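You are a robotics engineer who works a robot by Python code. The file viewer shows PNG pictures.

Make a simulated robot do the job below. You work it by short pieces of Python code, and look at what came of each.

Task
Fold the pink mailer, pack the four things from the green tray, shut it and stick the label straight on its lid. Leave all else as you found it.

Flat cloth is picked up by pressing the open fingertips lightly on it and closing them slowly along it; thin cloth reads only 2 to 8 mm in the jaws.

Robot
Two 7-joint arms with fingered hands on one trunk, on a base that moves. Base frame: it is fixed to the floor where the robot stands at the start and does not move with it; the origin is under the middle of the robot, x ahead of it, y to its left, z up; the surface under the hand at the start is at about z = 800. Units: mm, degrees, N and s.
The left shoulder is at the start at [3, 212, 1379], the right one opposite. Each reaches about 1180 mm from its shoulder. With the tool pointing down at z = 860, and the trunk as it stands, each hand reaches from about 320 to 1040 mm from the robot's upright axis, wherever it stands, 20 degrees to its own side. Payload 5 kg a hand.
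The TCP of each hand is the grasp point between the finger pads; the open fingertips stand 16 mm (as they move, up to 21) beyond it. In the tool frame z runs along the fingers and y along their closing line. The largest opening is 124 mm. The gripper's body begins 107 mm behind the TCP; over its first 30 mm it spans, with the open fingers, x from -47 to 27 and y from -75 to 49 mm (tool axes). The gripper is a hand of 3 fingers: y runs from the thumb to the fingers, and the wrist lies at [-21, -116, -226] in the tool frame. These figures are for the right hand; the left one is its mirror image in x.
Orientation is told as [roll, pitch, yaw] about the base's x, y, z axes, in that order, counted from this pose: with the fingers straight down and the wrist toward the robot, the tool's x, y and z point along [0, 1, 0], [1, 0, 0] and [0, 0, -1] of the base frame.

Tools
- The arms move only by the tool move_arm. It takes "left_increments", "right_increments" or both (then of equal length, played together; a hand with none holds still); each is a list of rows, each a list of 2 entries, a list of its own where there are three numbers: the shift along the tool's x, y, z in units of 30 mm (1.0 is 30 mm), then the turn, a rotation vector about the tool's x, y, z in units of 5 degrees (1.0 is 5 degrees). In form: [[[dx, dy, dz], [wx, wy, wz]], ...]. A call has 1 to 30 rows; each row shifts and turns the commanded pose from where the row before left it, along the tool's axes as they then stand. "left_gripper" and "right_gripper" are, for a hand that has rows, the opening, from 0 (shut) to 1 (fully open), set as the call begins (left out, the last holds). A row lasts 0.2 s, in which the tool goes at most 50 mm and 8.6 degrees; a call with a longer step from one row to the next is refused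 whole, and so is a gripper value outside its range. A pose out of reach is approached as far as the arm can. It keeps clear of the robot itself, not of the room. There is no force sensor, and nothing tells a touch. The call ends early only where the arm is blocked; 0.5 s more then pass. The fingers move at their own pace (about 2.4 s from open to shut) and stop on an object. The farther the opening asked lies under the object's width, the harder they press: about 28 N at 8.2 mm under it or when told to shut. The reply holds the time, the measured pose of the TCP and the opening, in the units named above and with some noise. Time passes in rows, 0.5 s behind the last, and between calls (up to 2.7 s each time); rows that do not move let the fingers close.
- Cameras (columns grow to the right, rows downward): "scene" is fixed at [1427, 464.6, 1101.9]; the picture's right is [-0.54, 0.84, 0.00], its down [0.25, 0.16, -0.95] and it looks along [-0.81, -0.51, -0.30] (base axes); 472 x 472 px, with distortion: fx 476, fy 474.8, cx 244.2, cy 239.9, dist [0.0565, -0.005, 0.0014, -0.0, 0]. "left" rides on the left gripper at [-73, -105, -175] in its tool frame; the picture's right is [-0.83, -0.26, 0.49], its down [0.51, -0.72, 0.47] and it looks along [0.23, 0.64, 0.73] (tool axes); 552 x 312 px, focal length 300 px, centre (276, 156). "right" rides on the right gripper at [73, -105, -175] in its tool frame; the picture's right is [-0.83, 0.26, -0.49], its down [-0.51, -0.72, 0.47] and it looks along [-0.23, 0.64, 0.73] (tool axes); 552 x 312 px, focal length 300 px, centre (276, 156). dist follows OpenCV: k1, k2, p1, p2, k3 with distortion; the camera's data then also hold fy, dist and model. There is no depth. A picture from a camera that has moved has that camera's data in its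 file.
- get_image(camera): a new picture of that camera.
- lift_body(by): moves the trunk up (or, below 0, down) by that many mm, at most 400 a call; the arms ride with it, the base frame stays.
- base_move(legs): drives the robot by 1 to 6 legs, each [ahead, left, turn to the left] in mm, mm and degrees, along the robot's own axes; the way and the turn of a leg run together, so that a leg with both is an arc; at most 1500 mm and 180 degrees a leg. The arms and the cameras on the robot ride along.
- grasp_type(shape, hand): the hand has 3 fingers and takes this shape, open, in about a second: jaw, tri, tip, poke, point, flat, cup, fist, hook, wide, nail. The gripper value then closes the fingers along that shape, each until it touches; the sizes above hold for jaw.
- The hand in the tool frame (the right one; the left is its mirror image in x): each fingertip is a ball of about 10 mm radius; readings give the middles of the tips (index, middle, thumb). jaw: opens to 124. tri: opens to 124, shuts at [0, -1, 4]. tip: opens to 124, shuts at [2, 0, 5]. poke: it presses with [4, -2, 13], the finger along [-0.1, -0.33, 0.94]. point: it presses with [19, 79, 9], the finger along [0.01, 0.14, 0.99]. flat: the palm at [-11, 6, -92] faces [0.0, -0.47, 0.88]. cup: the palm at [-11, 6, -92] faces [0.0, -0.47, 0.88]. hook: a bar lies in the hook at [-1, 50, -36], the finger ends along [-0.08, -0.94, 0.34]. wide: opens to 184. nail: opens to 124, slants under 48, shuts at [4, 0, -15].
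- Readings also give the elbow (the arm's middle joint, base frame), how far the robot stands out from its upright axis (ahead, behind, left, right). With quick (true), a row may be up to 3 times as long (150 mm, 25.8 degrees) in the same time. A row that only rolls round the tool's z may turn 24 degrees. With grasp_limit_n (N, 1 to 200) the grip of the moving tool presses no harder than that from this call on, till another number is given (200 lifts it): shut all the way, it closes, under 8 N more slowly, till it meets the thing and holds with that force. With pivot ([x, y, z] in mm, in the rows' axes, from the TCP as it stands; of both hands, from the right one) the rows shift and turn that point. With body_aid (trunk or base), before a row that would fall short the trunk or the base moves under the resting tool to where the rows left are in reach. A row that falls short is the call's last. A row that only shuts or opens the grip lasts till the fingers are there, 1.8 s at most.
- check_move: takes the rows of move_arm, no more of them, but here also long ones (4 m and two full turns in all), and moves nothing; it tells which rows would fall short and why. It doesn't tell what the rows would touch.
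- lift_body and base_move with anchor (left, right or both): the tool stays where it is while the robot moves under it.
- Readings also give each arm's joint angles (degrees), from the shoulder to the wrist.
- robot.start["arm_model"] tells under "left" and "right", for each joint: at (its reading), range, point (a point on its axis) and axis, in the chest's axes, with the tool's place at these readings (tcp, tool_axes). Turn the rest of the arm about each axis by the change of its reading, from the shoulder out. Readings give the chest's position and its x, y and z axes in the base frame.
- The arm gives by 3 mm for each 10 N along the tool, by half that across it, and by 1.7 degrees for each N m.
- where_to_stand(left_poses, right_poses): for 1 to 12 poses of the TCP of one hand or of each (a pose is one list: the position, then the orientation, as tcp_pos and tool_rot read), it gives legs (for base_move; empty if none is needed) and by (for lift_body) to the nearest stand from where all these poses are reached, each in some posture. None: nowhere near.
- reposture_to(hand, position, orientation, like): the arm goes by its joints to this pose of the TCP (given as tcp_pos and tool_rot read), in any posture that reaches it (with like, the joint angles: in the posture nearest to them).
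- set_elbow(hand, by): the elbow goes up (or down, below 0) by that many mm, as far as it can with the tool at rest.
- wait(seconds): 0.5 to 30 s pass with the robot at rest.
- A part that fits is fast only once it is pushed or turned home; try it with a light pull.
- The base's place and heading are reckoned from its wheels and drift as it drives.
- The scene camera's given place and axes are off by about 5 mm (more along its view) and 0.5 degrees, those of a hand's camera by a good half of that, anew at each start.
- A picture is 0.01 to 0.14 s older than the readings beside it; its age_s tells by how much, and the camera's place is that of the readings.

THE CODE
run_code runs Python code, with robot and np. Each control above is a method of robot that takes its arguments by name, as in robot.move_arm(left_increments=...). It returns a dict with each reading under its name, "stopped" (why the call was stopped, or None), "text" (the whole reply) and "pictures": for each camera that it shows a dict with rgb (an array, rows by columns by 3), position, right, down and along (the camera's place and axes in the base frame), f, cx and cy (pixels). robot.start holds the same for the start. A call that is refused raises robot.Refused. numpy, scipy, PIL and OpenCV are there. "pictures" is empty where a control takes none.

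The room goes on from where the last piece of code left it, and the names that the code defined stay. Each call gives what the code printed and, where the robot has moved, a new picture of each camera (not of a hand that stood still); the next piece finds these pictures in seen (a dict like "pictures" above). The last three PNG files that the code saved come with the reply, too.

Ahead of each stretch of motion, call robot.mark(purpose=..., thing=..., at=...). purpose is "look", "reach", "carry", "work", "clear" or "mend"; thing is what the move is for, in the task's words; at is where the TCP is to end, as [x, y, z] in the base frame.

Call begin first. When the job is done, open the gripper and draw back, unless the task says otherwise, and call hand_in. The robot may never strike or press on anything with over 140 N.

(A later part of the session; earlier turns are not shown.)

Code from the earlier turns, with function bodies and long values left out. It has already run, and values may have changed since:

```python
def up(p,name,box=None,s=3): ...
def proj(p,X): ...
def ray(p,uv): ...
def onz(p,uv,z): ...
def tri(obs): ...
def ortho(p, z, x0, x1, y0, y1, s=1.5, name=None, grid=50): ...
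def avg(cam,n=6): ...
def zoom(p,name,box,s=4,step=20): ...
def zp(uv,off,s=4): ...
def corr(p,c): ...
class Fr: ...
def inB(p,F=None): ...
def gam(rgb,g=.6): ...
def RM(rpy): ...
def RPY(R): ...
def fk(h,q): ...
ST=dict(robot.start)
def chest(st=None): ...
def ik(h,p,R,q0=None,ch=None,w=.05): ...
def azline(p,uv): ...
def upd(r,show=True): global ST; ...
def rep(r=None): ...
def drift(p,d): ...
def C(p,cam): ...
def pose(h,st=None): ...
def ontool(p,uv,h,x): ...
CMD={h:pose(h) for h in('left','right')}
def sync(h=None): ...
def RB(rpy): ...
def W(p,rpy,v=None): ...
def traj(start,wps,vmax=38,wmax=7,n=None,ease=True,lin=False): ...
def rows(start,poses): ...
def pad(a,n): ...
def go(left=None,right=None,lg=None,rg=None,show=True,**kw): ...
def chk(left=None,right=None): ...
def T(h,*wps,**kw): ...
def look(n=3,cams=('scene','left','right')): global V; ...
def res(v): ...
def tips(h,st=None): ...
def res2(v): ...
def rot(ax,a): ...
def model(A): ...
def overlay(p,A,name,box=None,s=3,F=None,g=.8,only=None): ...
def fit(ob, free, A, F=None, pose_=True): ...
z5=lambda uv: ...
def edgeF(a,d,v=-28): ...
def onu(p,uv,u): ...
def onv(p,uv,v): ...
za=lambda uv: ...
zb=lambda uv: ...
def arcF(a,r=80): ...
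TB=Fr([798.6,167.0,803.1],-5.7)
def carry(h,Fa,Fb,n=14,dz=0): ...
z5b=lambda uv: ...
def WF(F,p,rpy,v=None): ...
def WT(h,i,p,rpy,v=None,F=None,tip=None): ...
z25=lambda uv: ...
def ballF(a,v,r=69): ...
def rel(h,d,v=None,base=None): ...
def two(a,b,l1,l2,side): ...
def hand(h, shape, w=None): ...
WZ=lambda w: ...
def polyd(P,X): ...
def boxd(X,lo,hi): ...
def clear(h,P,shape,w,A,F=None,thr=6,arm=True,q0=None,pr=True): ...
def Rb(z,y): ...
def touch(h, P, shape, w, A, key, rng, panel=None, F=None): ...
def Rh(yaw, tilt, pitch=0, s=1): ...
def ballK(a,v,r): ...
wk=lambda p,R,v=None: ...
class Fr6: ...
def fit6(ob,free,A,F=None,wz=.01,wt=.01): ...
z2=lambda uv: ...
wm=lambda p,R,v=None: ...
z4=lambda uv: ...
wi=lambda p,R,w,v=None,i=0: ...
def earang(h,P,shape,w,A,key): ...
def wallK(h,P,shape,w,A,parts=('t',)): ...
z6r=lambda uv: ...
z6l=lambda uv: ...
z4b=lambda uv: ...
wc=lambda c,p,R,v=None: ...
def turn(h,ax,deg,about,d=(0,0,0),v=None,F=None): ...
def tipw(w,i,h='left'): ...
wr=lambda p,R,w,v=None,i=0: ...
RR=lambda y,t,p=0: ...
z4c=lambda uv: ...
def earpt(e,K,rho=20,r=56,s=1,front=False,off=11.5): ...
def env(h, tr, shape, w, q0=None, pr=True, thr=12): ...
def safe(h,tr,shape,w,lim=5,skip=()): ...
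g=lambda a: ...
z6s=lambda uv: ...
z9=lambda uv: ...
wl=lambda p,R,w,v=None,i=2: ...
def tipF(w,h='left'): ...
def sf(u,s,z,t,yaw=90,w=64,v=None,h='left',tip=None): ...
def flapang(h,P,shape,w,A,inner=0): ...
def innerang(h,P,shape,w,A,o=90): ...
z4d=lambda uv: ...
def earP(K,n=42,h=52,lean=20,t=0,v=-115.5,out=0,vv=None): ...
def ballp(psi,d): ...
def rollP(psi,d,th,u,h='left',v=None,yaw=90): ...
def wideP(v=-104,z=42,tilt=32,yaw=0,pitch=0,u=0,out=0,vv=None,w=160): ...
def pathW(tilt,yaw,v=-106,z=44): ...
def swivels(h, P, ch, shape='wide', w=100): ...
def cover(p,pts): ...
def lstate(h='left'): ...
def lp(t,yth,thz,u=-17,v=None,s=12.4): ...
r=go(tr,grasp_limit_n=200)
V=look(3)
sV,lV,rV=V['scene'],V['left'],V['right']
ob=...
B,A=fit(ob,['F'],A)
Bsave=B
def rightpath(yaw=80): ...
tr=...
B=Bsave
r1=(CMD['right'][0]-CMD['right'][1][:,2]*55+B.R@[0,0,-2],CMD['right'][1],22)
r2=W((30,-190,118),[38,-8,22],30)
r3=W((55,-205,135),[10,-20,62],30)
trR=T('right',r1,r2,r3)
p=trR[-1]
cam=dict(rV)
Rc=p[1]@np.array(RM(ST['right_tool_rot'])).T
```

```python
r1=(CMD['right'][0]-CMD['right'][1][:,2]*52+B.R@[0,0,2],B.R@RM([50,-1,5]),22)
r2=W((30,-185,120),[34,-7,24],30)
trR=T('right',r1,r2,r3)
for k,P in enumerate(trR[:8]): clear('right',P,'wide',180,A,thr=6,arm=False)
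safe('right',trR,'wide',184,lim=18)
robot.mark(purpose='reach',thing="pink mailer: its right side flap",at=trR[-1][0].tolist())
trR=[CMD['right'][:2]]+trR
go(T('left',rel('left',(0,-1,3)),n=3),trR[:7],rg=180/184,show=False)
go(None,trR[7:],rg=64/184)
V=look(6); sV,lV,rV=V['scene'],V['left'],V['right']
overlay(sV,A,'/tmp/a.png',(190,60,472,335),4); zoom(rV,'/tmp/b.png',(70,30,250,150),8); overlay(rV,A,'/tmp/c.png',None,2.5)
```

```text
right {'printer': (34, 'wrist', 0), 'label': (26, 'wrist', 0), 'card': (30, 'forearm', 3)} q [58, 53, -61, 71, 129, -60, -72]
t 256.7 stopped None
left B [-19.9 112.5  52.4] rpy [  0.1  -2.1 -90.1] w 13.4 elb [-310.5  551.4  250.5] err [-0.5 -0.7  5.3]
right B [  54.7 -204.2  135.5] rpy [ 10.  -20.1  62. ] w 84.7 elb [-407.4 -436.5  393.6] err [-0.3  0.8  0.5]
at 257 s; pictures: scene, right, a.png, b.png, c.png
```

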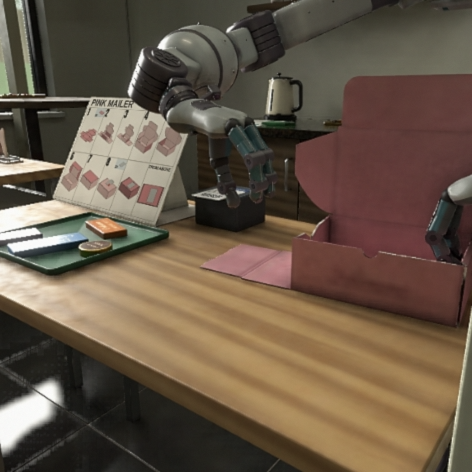

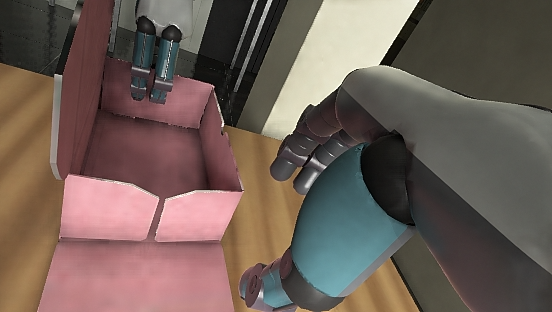

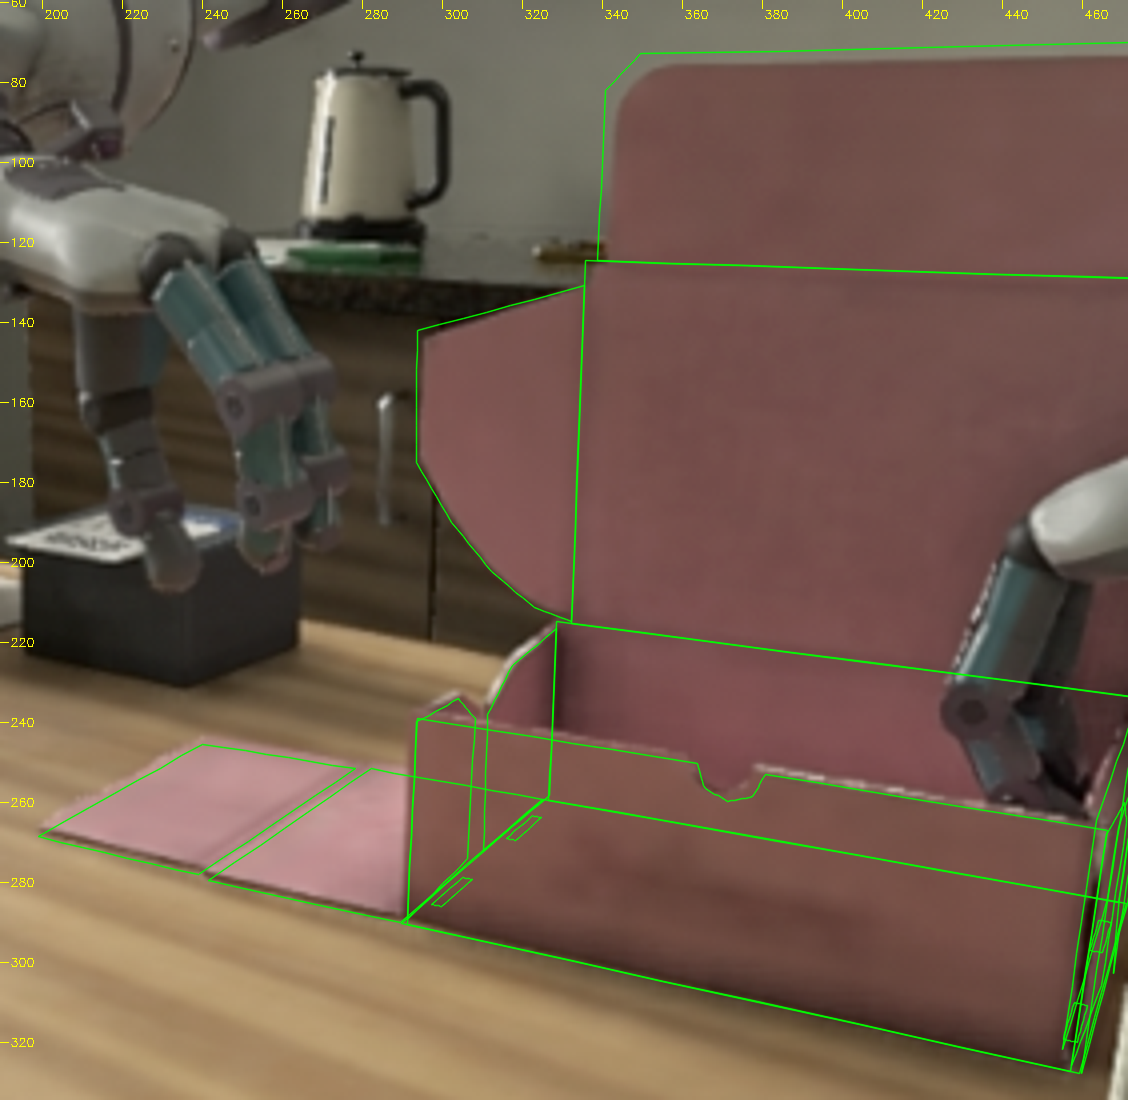

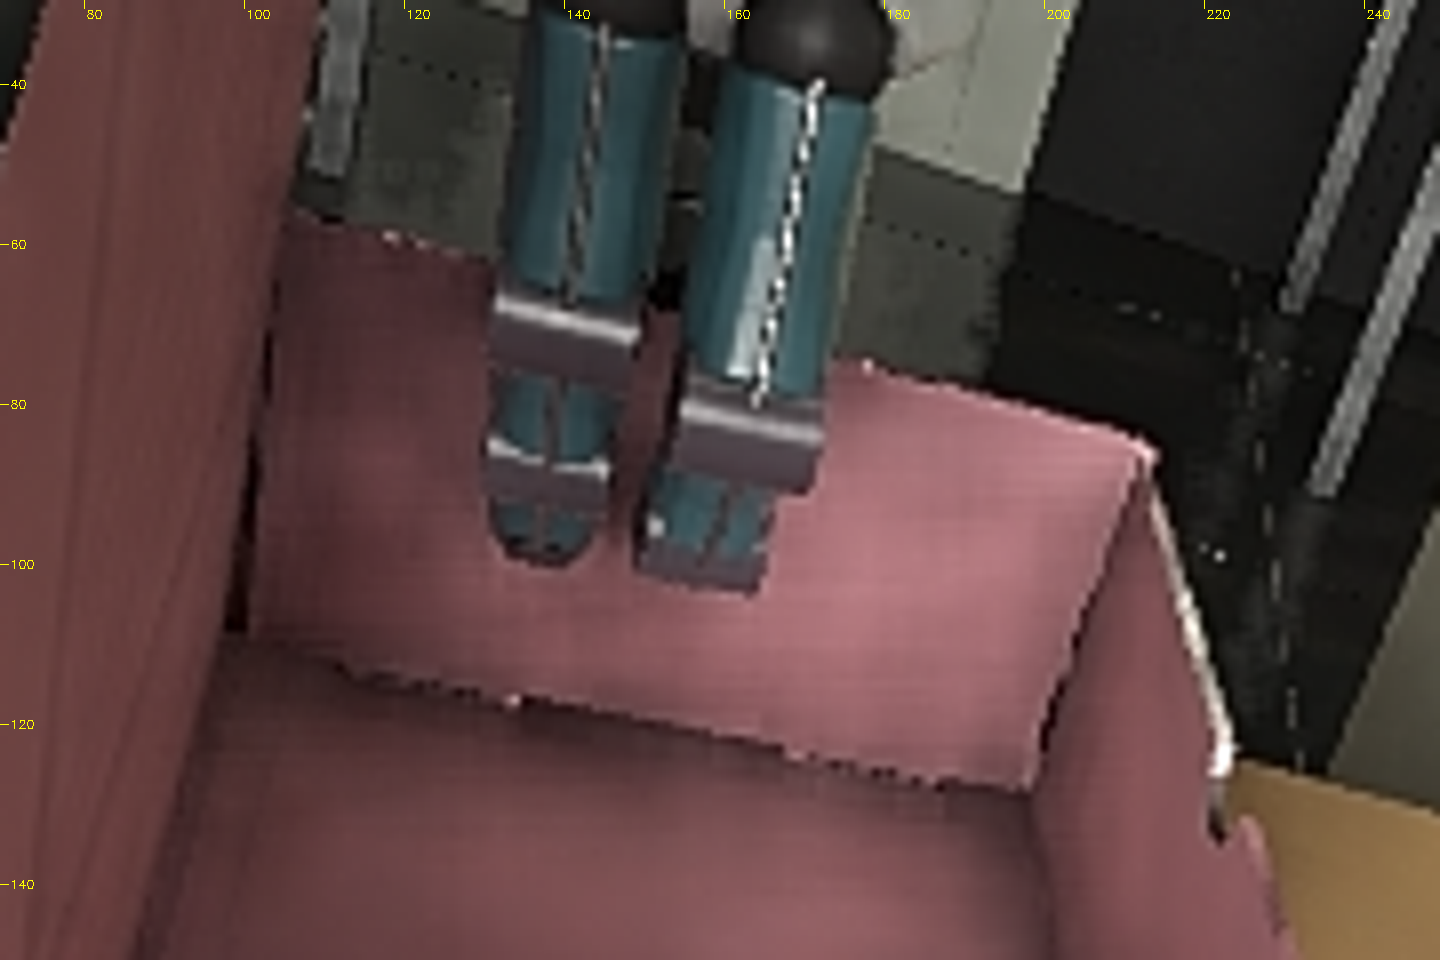

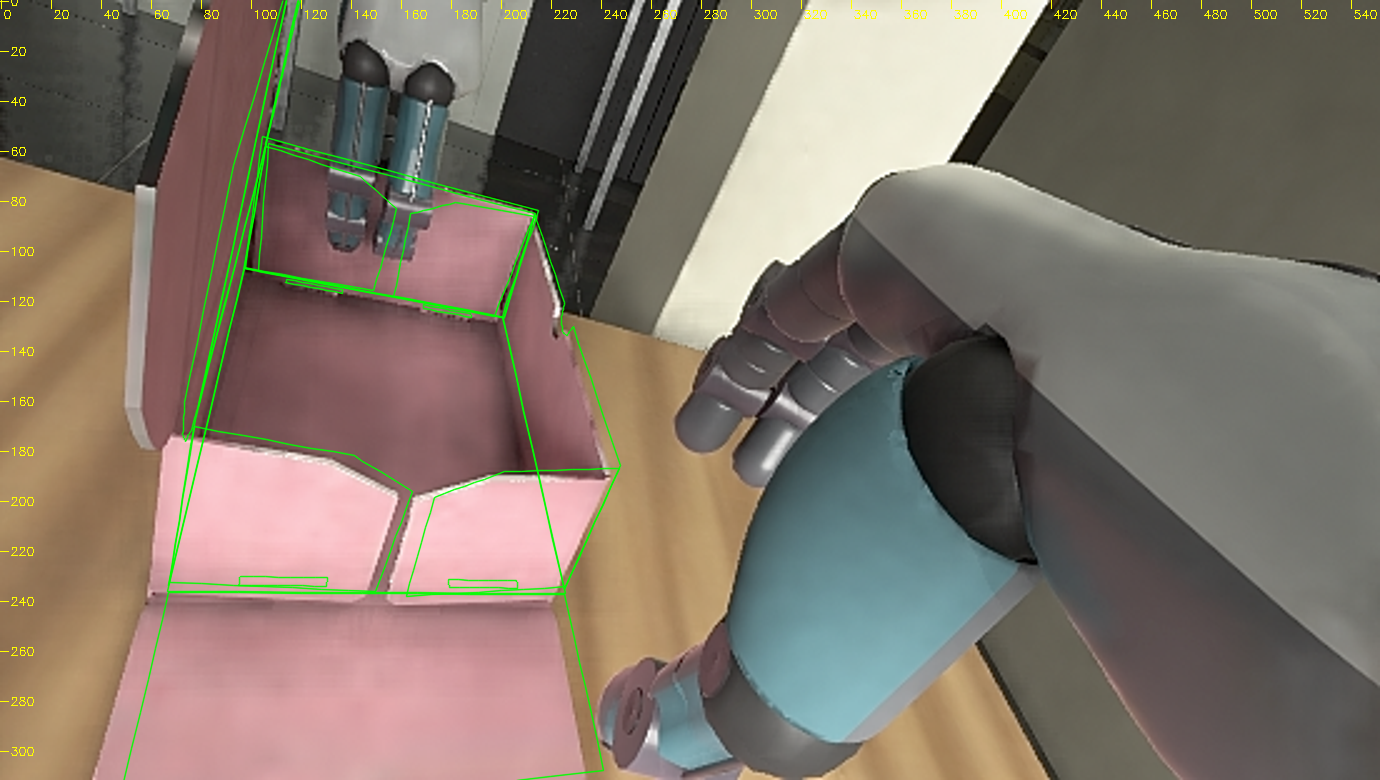

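```python
robot.mark(purpose='work',thing="pink mailer: check that the left wall's tabs hold",at=CMD['left'][0].tolist())
go(T('left',rel('left',(0,-3,2.5)),n=3),lg=30/184)
V=look(6); sV,lV,rV=V['scene'],V['left'],V['right']
print(ST['left_fingertips'])
zoom(sV,'/tmp/a.png',(380,190,472,335),7); zoom(rV,'/tmp/b.png',(40,30,260,250),6)
```

```text
t 259.0 stopped None
left B [-22.1 109.7  50.7] rpy [  0.2  -2.2 -90.2] w 30.9 elb [-315.4  547.6  249. ] err [-2.7 -0.6  1.1]
right B [  54.4 -204.3  135.4] rpy [ 10.1 -20.   62. ] w 63.2 elb [-410.1 -436.9  391. ] err [-0.6  0.7  0.4]
[[-9.0, 24.9, 4.7], [15.1, 25.4, 5.2], [-0.1, -26.5, 4.6]]
at 259 s; pictures: scene, right, left, a.png, b.png
```

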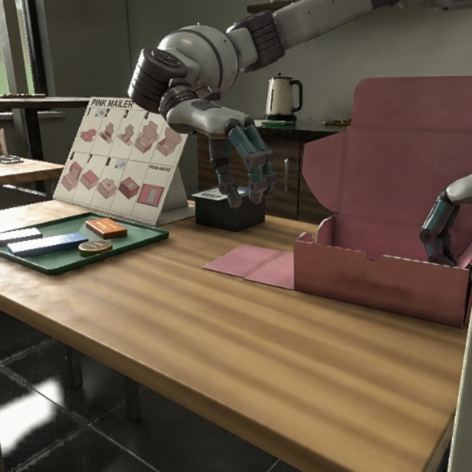

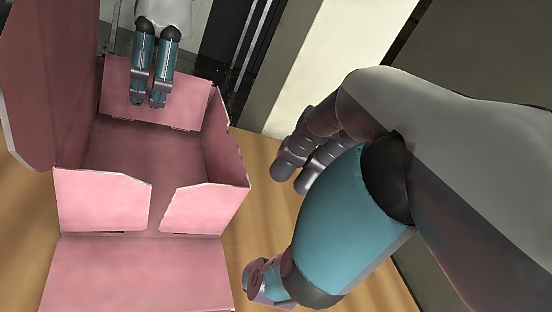

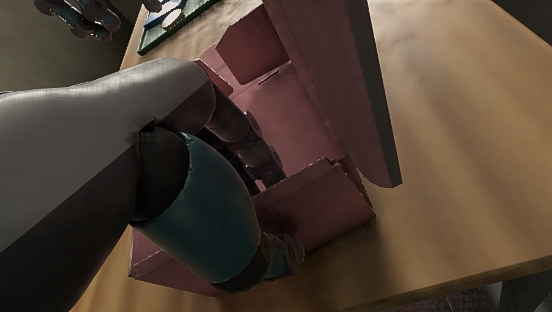

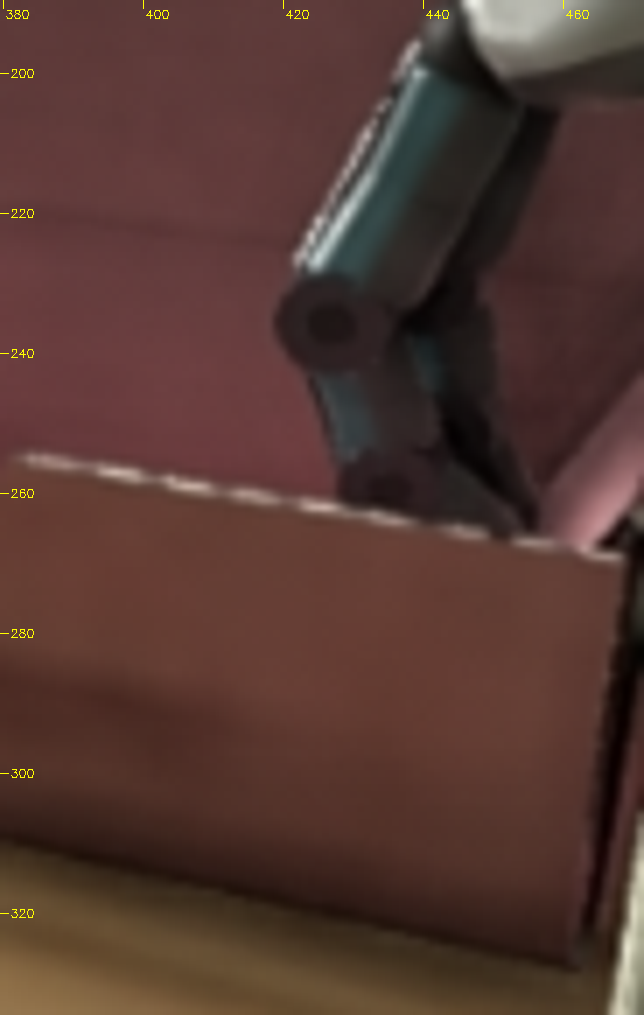

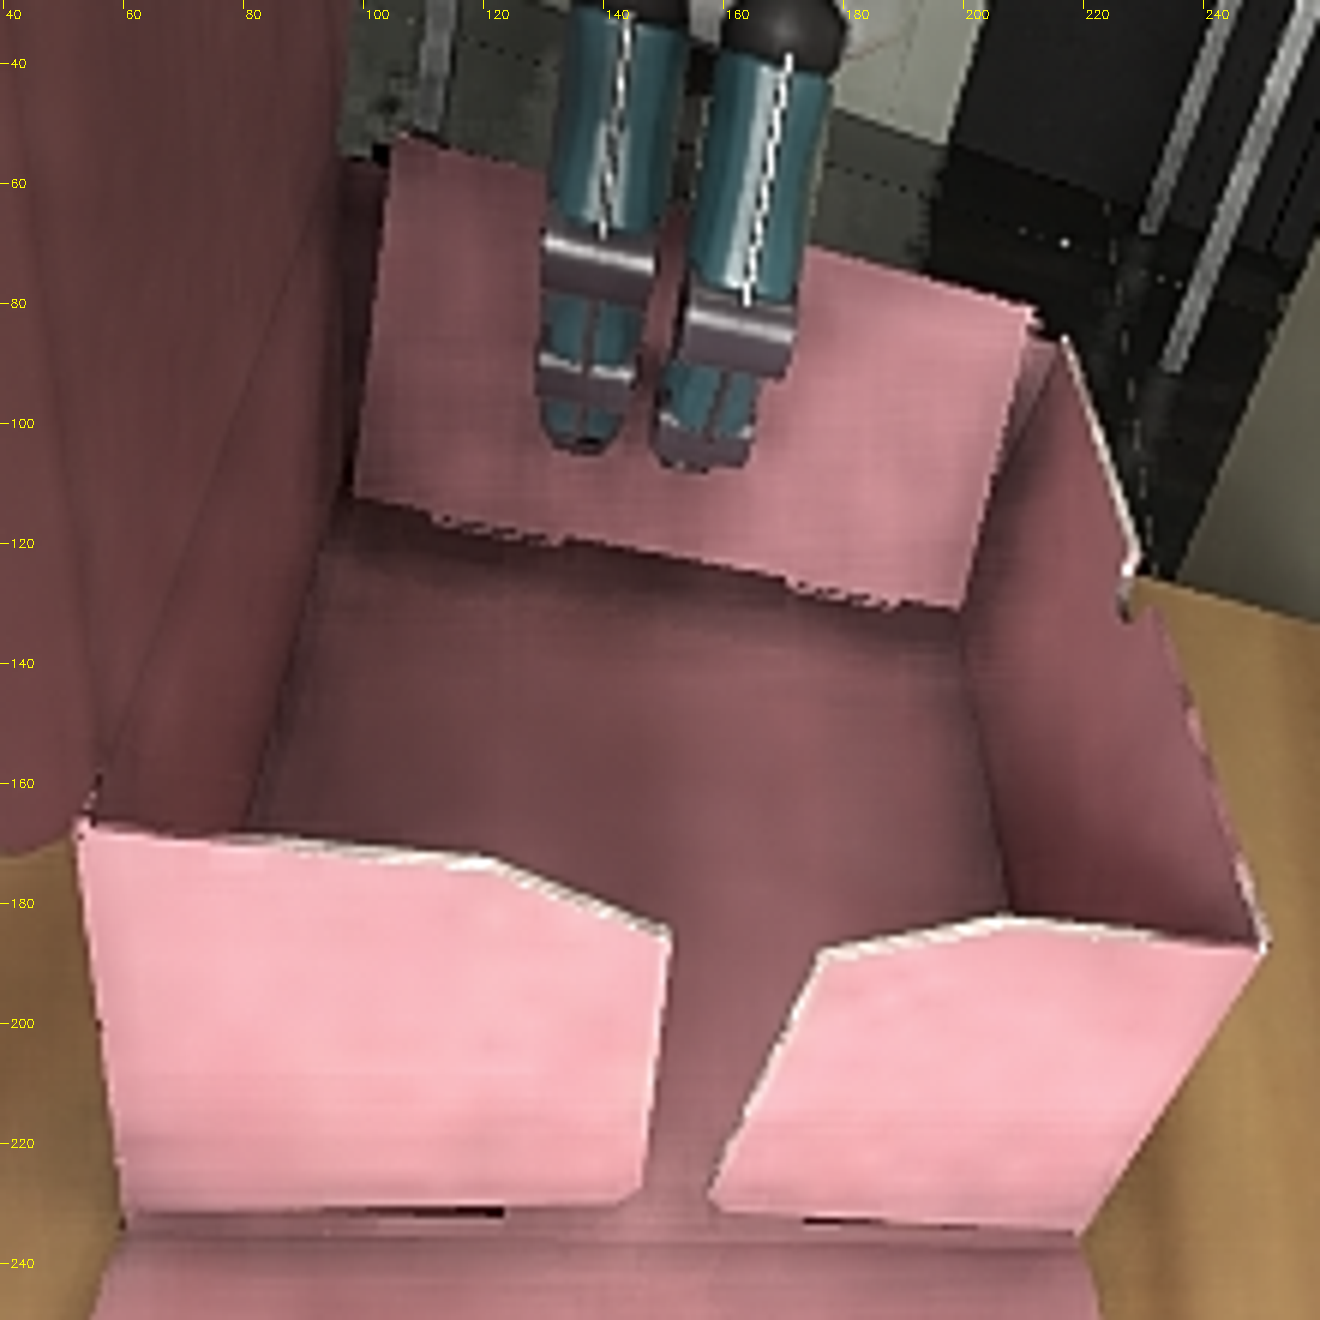

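```python
ob=[(rV,'base',(-77.5,-117.5),(60,236)),(rV,'base',(77.5,-117.5),(220.5,237)),(rV,'K',(-161,-114.5),(53,167)),(rV,'F',(159.5,-114.5),(250.5,187.5)),(rV,'F',(159.5,114.5),(216.5,86)),(rV,'eRR',(-141,-186.5),(151,185.5)),(rV,'eRF',(141,-186.5),(176.5,189)),(rV,'iL',(70.5,287.5),(199,130.5)),(rV,'iL',(-70.5,287.5),(98.5,112)),
(sV,'F',(159.5,114.5),(468.5,269)),(sV,'F',(78,115),(462,327.5)),(sV,'base',(70.5,-287.5),(203,268)),(lV,'base',(-78,118),(375,217))]
A['iL']=157
B,A=fit(ob,['F','K','eRR','eRF','iL'],A); rep(); A['lid']=-3
print(np.round(B.l(tips('left'))))
overlay(rV,A,'/tmp/c.png',(0,0,330,312),3.5)
r2=W((25,-178,112),[36,-6,20],30)
trR=T('right',r2,wideP(v=-104,z=42,tilt=39,yaw=-3,u=2,out=45,vv=24),wideP(v=-104,z=40,tilt=36,yaw=-3,u=2,out=18,vv=16),wideP(v=-104,z=39,tilt=35,yaw=-3,u=2,vv=8))
for k,P in enumerate(trR): print(k,np.round(B.l(P[0])),end=' '); clear('right',P,'wide',min(184,64+15*k),A,thr=6,arm=False)
env('right',trR,'wide',184)
```

```text
fit [744.6 286.  803.1] 2.69 {'F': 86.6, 'K': 83.6, 'eRR': 88.2, 'eRF': 89.8, 'iL': 165.1} res [ 2.4 -1.9  1.3 -0.2  0.2 -3.6 -0.1 -1.7  0.7  0.6 -0.1 -0.  -0.3  0.  -0.5  0.5  2.2  0.7 -2.2 -0.3 -3.7 -0.5 -0.8 -0.8  3.5 -2.1]
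t 259.0 stopped None
left B [-20.1 107.5  50.7] rpy [  0.2  -2.2 -89.3] w 30.9 elb [-320.6  540.6  249. ] err [-2.7 -0.6  1.1]
right B [  61.5 -205.2  135.4] rpy [ 10.1 -20.   62.9] w 63.2 elb [-399.1 -445.4  391. ] err [-0.6  0.7  0.4]
[[-29.  82.  47.]
 [ -5.  82.  47.]
 [-21. 134.  45.]]
0 [  60. -206.  135.]     
1 [  55. -204.  134.]     
2 [  50. -201.  132.]     
3 [  45. -198.  129.]     
4 [  40. -193.  125.]     
5 [  34. -188.  120.]     
6 [  29. -182.  115.]     
7 [  23. -175.  109.]     
8 [  15. -162.   97.]     
9 [   9. -145.   80.]     
10 [   5. -130.   66.]     
11 [   4. -118.   54.]     
12 [   3. -108.   45.]     
13 [   3. -101.   39.] K:t3 3 | eRR:t3 3    
14 [  3. -95.  35.] K:t2 4,t3 -2 | eRR:t2 3,t3 -2 | wR:cam 6    
15 [  2. -93.  34.] K:t2 2,t3 -3 | eRR:t2 1,t3 -3 | wR:cam 4    
right {'card': (38, 'forearm', 9), 'printer': (32, 'wrist', 15), 'label': (29, 'wrist', 15)} q [42, 55, -67, 86, 137, -20, -19]
at 259 s; pictures: c.png
```

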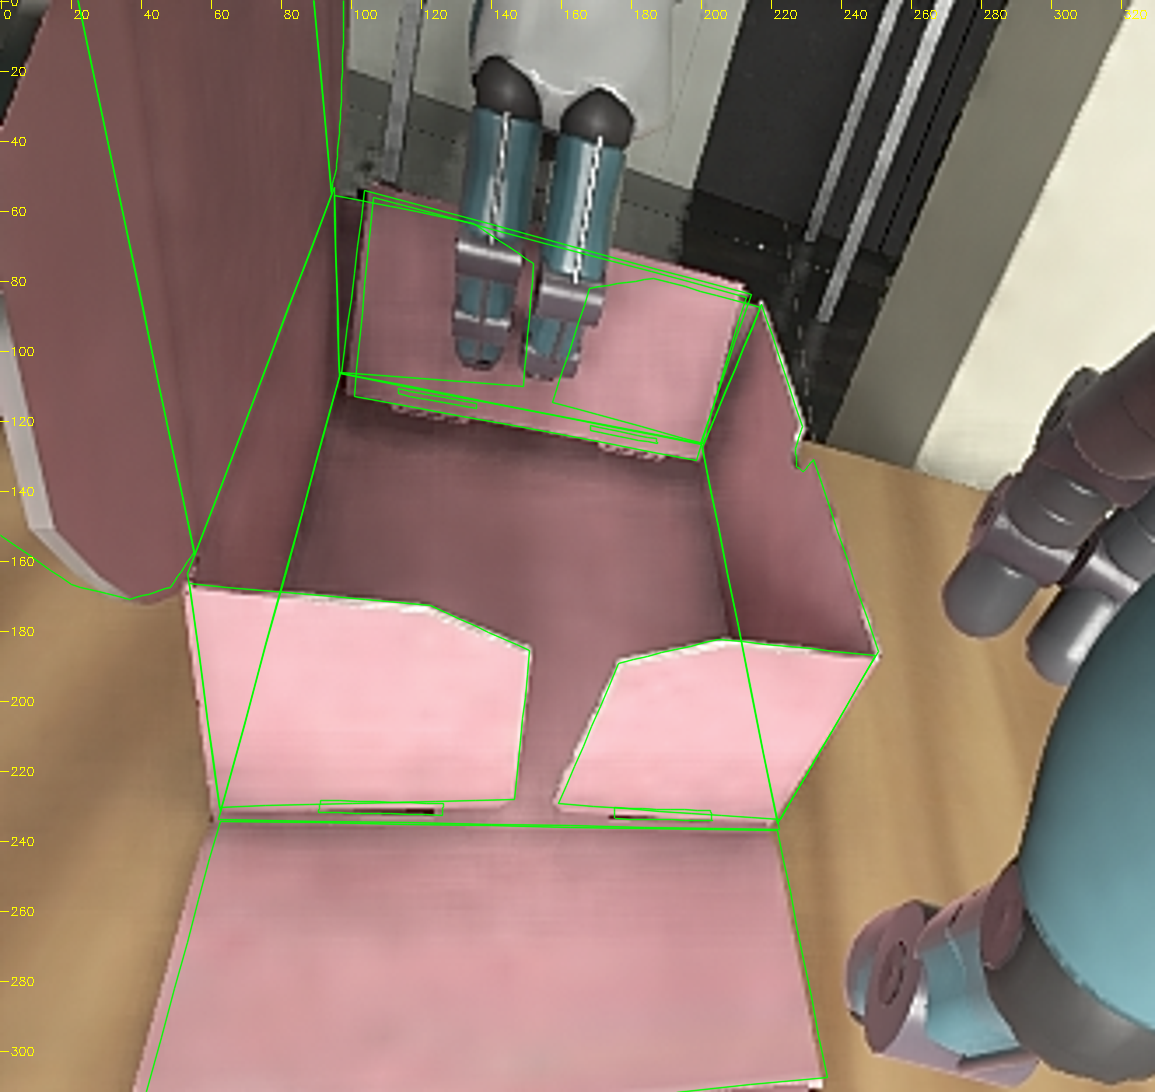

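```python
e0=np.array([-1.5,-0.3,1.5])
def pinchP(t,z,u=-17,v=None,s=-2.2,h='left',e=None):
    g=1 if h=='left' else -1; R=RM([0,-t,-90*g])
    return WT(h,0,np.array([u,g*(117.5+s),z])-(e0 if e is None else e),R,v,tip=[0,0.4,3.2])
tr=T('left',pinchP(22,48,s=-4.5,u=-19,v=5),wmax=6)
safe('left',tr,'wide',30)
robot.mark(purpose='work',thing="pink mailer: press the left inner wall out and down till its tabs click",at=tr[-1][0].tolist())
go(tr,show=False); lstate()
tr=T('left',pinchP(22,46.5,u=-19),n=5)
go(pad(tr,10),lg=0,grasp_limit_n=200); lstate()
V=look(6); sV,lV,rV=V['scene'],V['left'],V['right']
zoom(sV,'/tmp/a.png',(420,215,472,300),12); zoom(rV,'/tmp/b.png',(70,30,250,150),8)
```

```text
left {} q [36, 29, -41, 87, 92, -61, -66]
psi 163 d 32 thumb [-20.1 138.7  37.5] ball [-16.4  90.8  56.9] tips y [24.9, 25.7, -26.4]
t 263.6 stopped None
left B [-19.9 116.7  48.9] rpy [  0.  -21.9 -89.3] w 14.1 elb [-364.6  552.8  219.5] err [-2.4 -0.5  1.1]
right B [  61.7 -205.2  135.3] rpy [ 10.1 -20.   62.9] w 63.2 elb [-399.1 -445.4  391. ] err [-0.4  0.6  0.3]
psi 184 d 31 thumb [-19.7 125.6  43.8] ball [-17.1 101.9  51.3] tips y [13.2, 16.1, -10.2]
at 264 s; pictures: scene, left, a.png, b.png
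```

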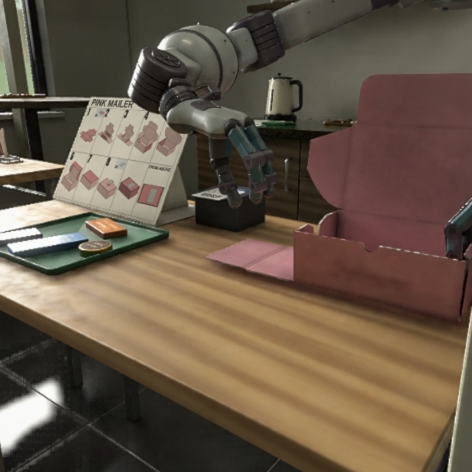

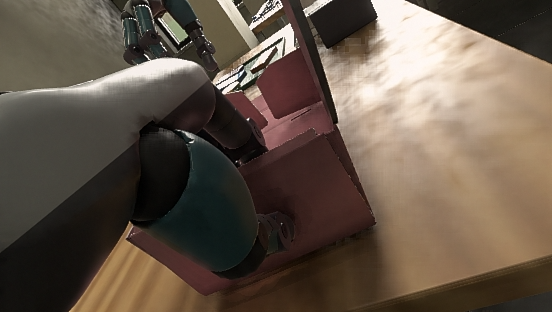

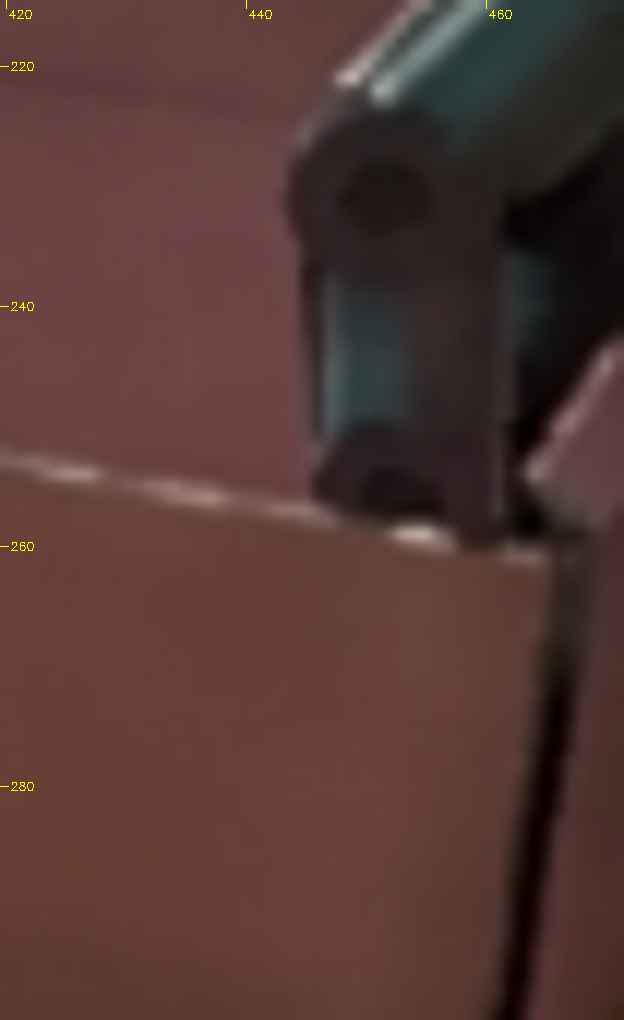

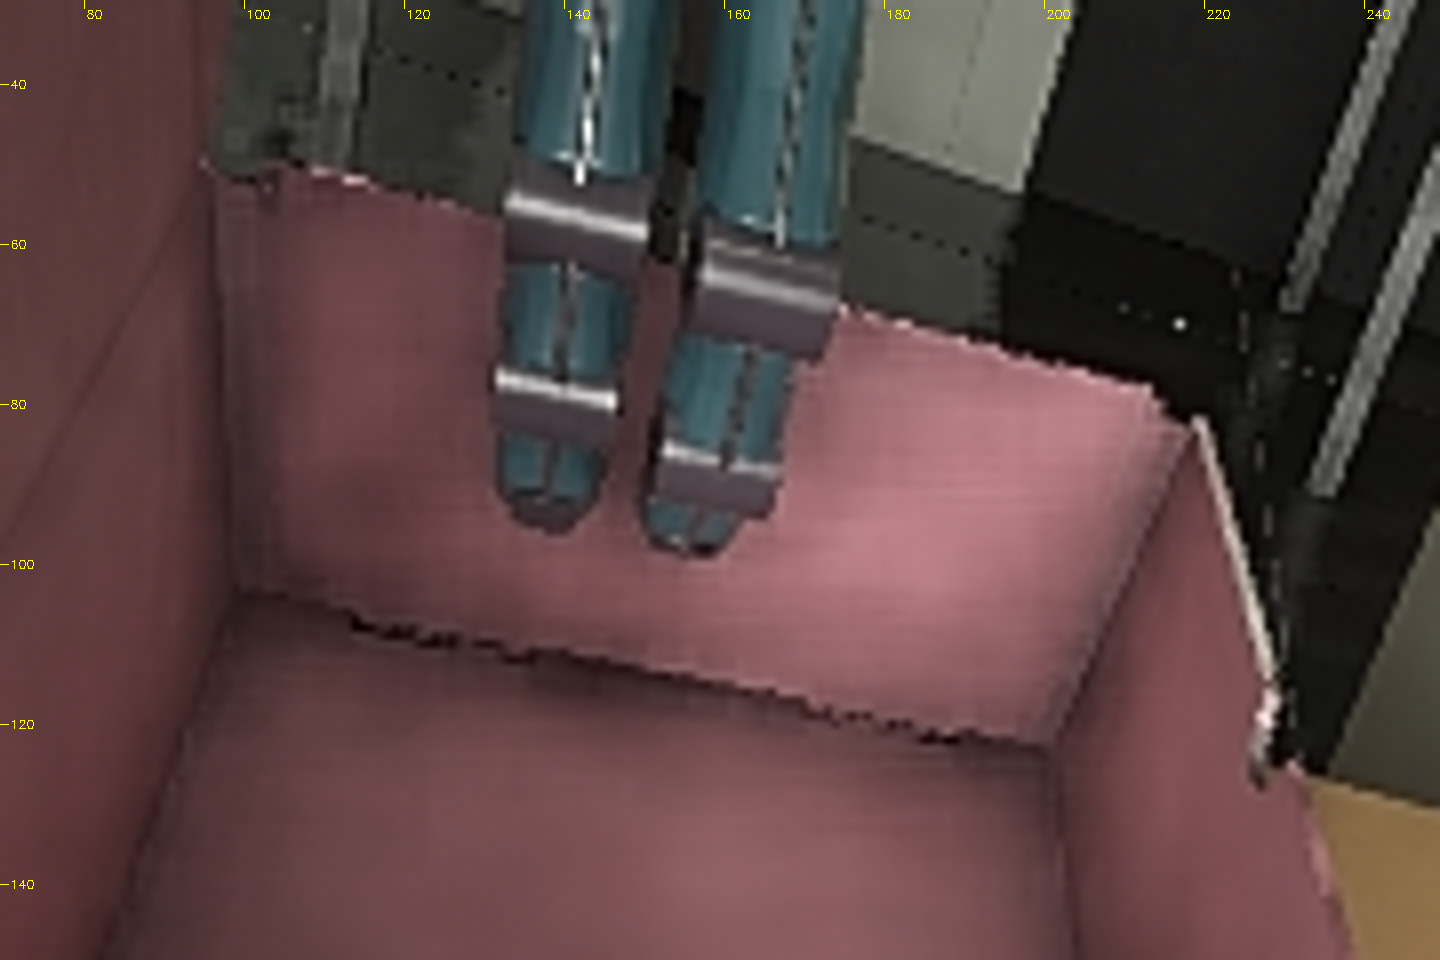

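```python
tr=T('left',pinchP(20,36,u=-19,v=4),pinchP(6,34,u=-19,v=4),pinchP(-8,32.5,u=-19,v=4),wmax=4)
safe('left',tr,'wide',10); clear('left',tr[-1],'wide',9,{**A,'iL':180,'oL':90},thr=10,arm=False)
go(tr); lstate()
V=look(6); sV,lV,rV=V['scene'],V['left'],V['right']
zoom(sV,'/tmp/a.png',(420,215,472,300),12); zoom(rV,'/tmp/b.png',(70,30,250,150),8)
```

```text
left {} q [48, 27, -56, 90, 66, -73, -41]
eLF:m3 6 | eLR:i3 5,m3 7,t2 2,t3 0 | oL:i3 4,m3 4,t2 4,t3 1 | iL:i3 -2,m3 -2,t3 8    
t 266.2 stopped None
left B [-20.4 113.1  42.2] rpy [  0.1   7.4 -89.5] w 13.3 elb [-296.9  527.4  261.3] err [-2.9 -2.5  8. ]
right B [  60.7 -205.5  134.4] rpy [ 10.1 -20.   62.9] w 63.2 elb [-399.1 -445.4  391. ] err [-1.4  0.4 -0.6]
psi 184 d 43 thumb [-20.8 126.3  42.4] ball [-16.2 102.3  39.3] tips y [9.9, 12.2, -13.1]
at 266 s; pictures: scene, left, a.png, b.png
```

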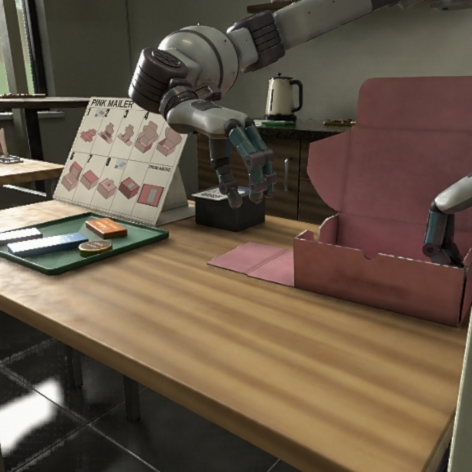

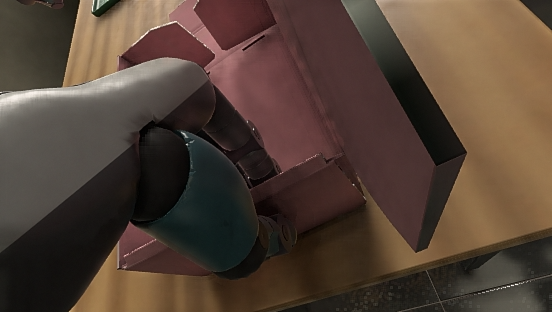

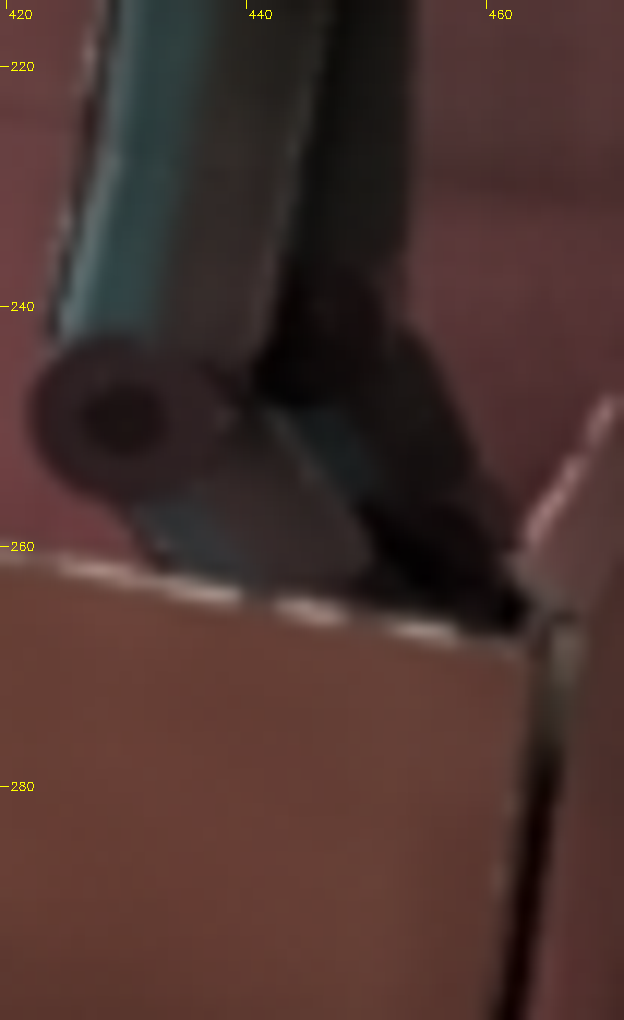

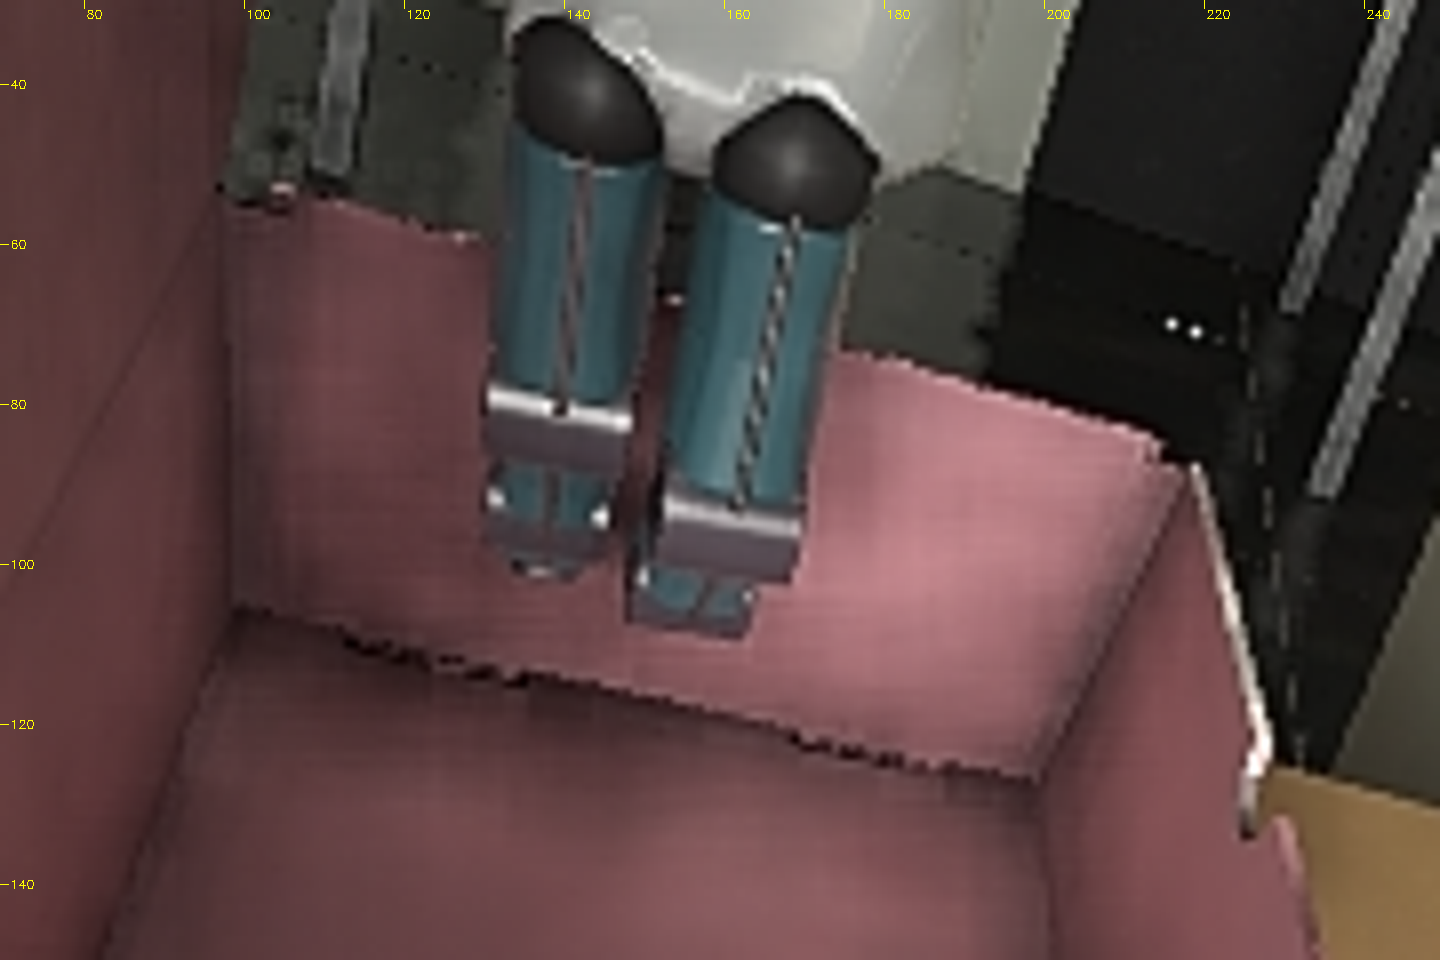

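```python
def hh(PL,wl_,PR,wr_,sl='wide',sr='wide'):
    def sph(h,P,s,w):
        nm,c,r=hand(h,s,w); return np.array(nm),c@P[1].T+P[0],np.array(r)
    a,X,ra=sph('left',PL,sl,wl_); b,Y,rb=sph('right',PR,sr,wr_)
    D=np.linalg.norm(X[:,None]-Y[None],axis=2)-ra[:,None]-rb[None]; i,j=np.unravel_index(D.argmin(),D.shape); return round(float(D.min())),a[i],b[j]
ob=[(rV,'F',(159.5,114.5),(219,88)),(rV,'base',(74,112),(199,127)),(rV,'base',(-76,112),(98,105.5)),(sV,'F',(159.5,114.5),(463.5,268)),(sV,'F',(148,0),(370.5,260)),(sV,'oL',(77.5,201),(466.7,266))]
overlay(rV,A,'/tmp/c.png',(0,0,330,312),3.5)
def topP(u,v,z,t=33,lean=12,w=36,vv=None,h='right',yaw=None):
    # ball pair above the far wall's top
    g=1 if h=='right' else -1
    R=rot((0,1,0),lean)@RM([0,-t,g*(yaw or 90)]); return WT(h,0,(u,v,z),R,vv,tip=tipF(w,h))
PL=pinchP(12,41,u=-19)
for t in (25,35):
  for lean in (8,18):
    P=topP(48,113,95,t,lean); print(t,lean,hh(PL,9,P,36),end=' '); clear('right',P,'wide',36,{**A,'iL':180,'oL':90},thr=12)
```

```text
25 8 (2, np.str_('palm'), np.str_('i1')) eLF:i3 6,m3 3 | oL:i3 3,m3 -0 | iL:i3 2,m3 -1    q [59, 31, -67, 69, 124, -62, -77] e 0.0 elbTB [-318, -236, 329]
25 18 (12, np.str_('palm'), np.str_('i2')) eLF:i3 8,m3 1 | oL:i3 5,m3 -2 | iL:i3 4,m3 -3    q [61, 28, -68, 62, 127, -69, -72] e 0.0 elbTB [-305, -212, 333]
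35 8 (2, np.str_('palm'), np.str_('i1')) eLF:i3 6,m3 3 | oL:i3 3,m3 -0 | iL:i3 2,m3 -1 | wR:forearm -1    q [54, 30, -62, 65, 131, -64, -85] e 0.0 elbTB [-336, -230, 301]
35 18 (11, np.str_('palm'), np.str_('i2')) eLF:i3 8,m3 1 | oL:i3 5,m3 -2 | iL:i3 4,m3 -3 | wR:forearm -2    q [56, 28, -63, 60, 133, -69, -78] e 0.0 elbTB [-324, -213, 305]
at 266 s; pictures: c.png
```

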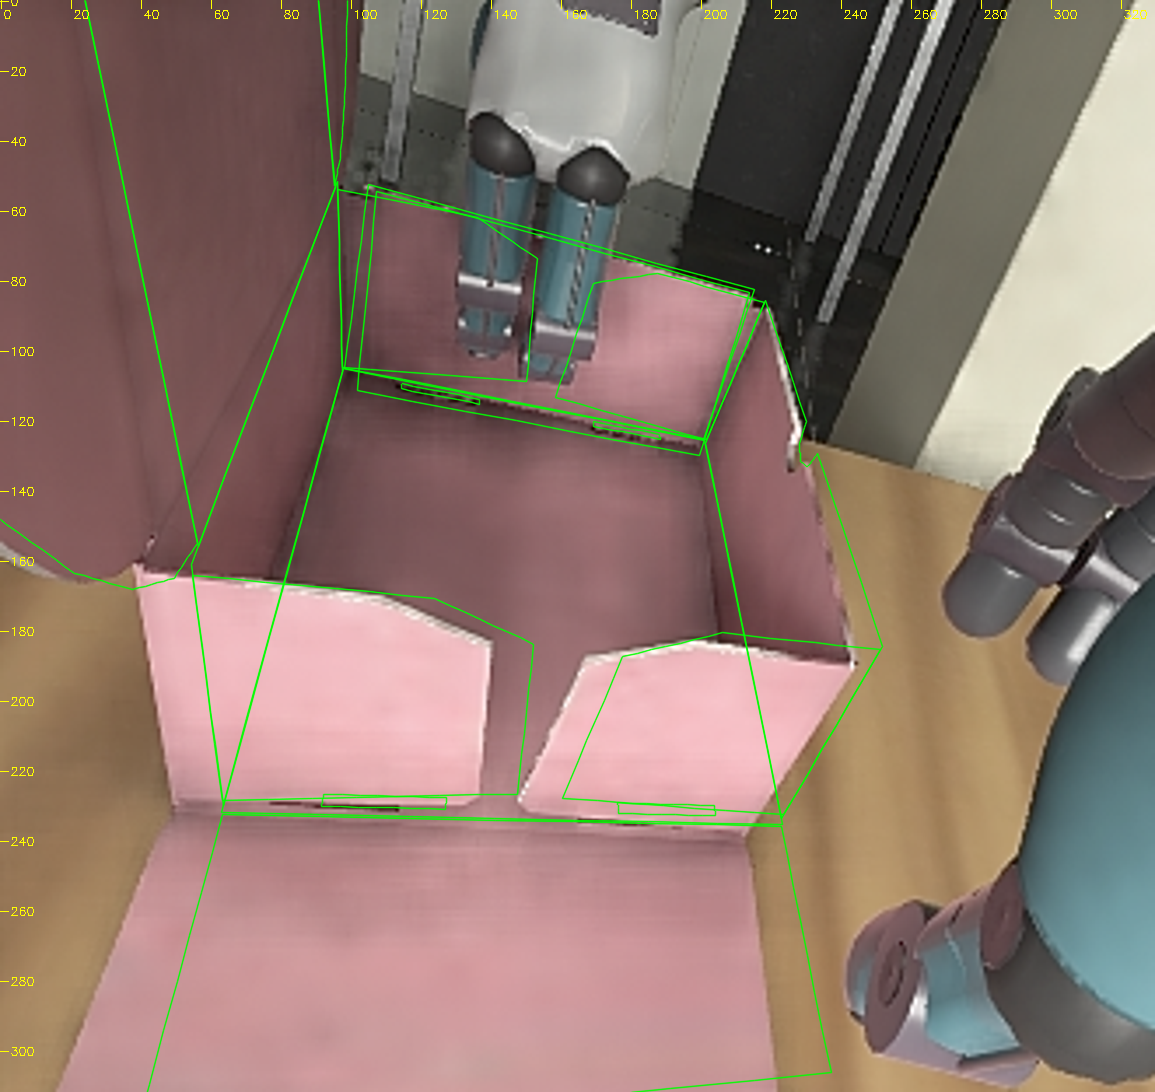

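```python
ob=[(rV,'base',(-77.5,-117.5),(49,232)),(rV,'base',(77.5,-117.5),(213,238.5)),(rV,'K',(-161,-114.5),(39,161.5)),(rV,'F',(159.5,-114.5),(243.5,189)),(rV,'F',(159.5,114.5),(219,88)),(rV,'eRR',(-141,-186.5),(139.5,183)),(rV,'eRF',(141,-186.5),(167,188)),
(sV,'F',(159.5,114.5),(463.5,268)),(sV,'F',(148,0),(370.5,260)),(sV,'oL',(77.5,201),(466.7,266)),(sV,'base',(70.5,-287.5),(207,263.5)),(lV,'oL',(77.5,201),(118.5,268)),(lV,'base',(-78,118),(367,201))]
A.update(iL=180,oL=90)
B,A=fit(ob,['F','K','eRR','eRF'],A); rep(); print(np.round(B.l(tips('left')),1))
PL=turn('left',(1,0,0),-22,B.l(tips('left')).mean(0),d=(0,0,8.5),v=4)
print(B.l(PL[0]),RPY(B.R.T@PL[1]))
trL=T('left',PL,wmax=4)
trR=T('right',W((65,-60,150),[14,-20,78],36),topP(50,96,122,25,18,vv=24),topP(50,113,107,25,18,vv=10))
for k,P in enumerate(trR): print(k,np.round(B.l(P[0])),hh(PL,9,P,36),end=' '); clear('right',P,'wide',36,A,thr=12,arm=False)
clear('right',trR[-1],'wide',36,A,thr=30); env('right',trR,'wide',36); print(hh(PL,9,topP(50,113,92,25,18),36))
```

```text
fit [740.8 284.  803.1] -0.17 {'F': 87.0, 'K': 83.2, 'eRR': 87.9, 'eRF': 90.0} res [ 2.  -2.1  2.4  0.8  0.1 -4.6  0.3 -2.   0.5 -0.9  0.4  0.1 -0.7 -0.  -2.8  0.  -2.6 -1.2 -2.4 -0.3 -1.1 -0.1  5.5  0.4 -0.7  0. ]
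t 266.2 stopped None
left B [-22.2 113.9  42.2] rpy [  0.1   7.4 -86.6] w 13.3 elb [-319.1  514.   261.3] err [-2.8 -2.6  8. ]
right B [  74.7 -200.2  134.4] rpy [ 10.1 -20.   65.8] w 63.2 elb [-372.5 -462.8  391. ] err [-1.4  0.3 -0.6]
[[-28.9 104.   38.6]
 [ -6.  102.8  40.1]
 [-23.3 127.1  42.4]]
[-19.4 113.8  41.2] [ -1.1 -14.  -87.1]
0 [  75. -181.  139.] (226, np.str_('m1'), np.str_('i2'))     
1 [  72. -142.  144.] (191, np.str_('m1'), np.str_('i3'))     
2 [  69. -106.  148.] (160, np.str_('m1'), np.str_('i3'))     
3 [ 67. -74. 150.] (132, np.str_('m1'), np.str_('i3'))     
4 [ 63. -46. 149.] (107, np.str_('m1'), np.str_('i3'))     
5 [ 59. -18. 146.] (83, np.str_('m1'), np.str_('i3'))     
6 [ 54.   9. 140.] (58, np.str_('m1'), np.str_('i3'))     
7 [ 49.  33. 132.] (35, np.str_('palm'), np.str_('i2'))     
8 [ 46.  52. 124.] (18, np.str_('palm'), np.str_('i2'))     
9 [ 44.  67. 117.] (9, np.str_('palm'), np.str_('i2'))     
10 [ 44.  77. 110.] (7, np.str_('palm'), np.str_('i2'))     
11 [ 44.  84. 104.] (9, np.str_('palm'), np.str_('i2'))     
12 [ 44.  87. 100.] (10, np.str_('palm'), np.str_('i2')) oL:m3 9 | iL:m3 9    
F:m3 19,t3 29 | eLF:i3 20,m3 13 | oL:i3 17,m2 28,m3 9 | iL:i3 16,m2 29,m3 9    q [61, 30, -68, 65, 127, -66, -69] e 0.0 elbTB [-309, -227, 337]
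right {} q [61, 30, -67, 65, 126, -66, -69]
(14, np.str_('palm'), np.str_('i2'))
at 266 s; pictures: none, as the robot has not moved
```

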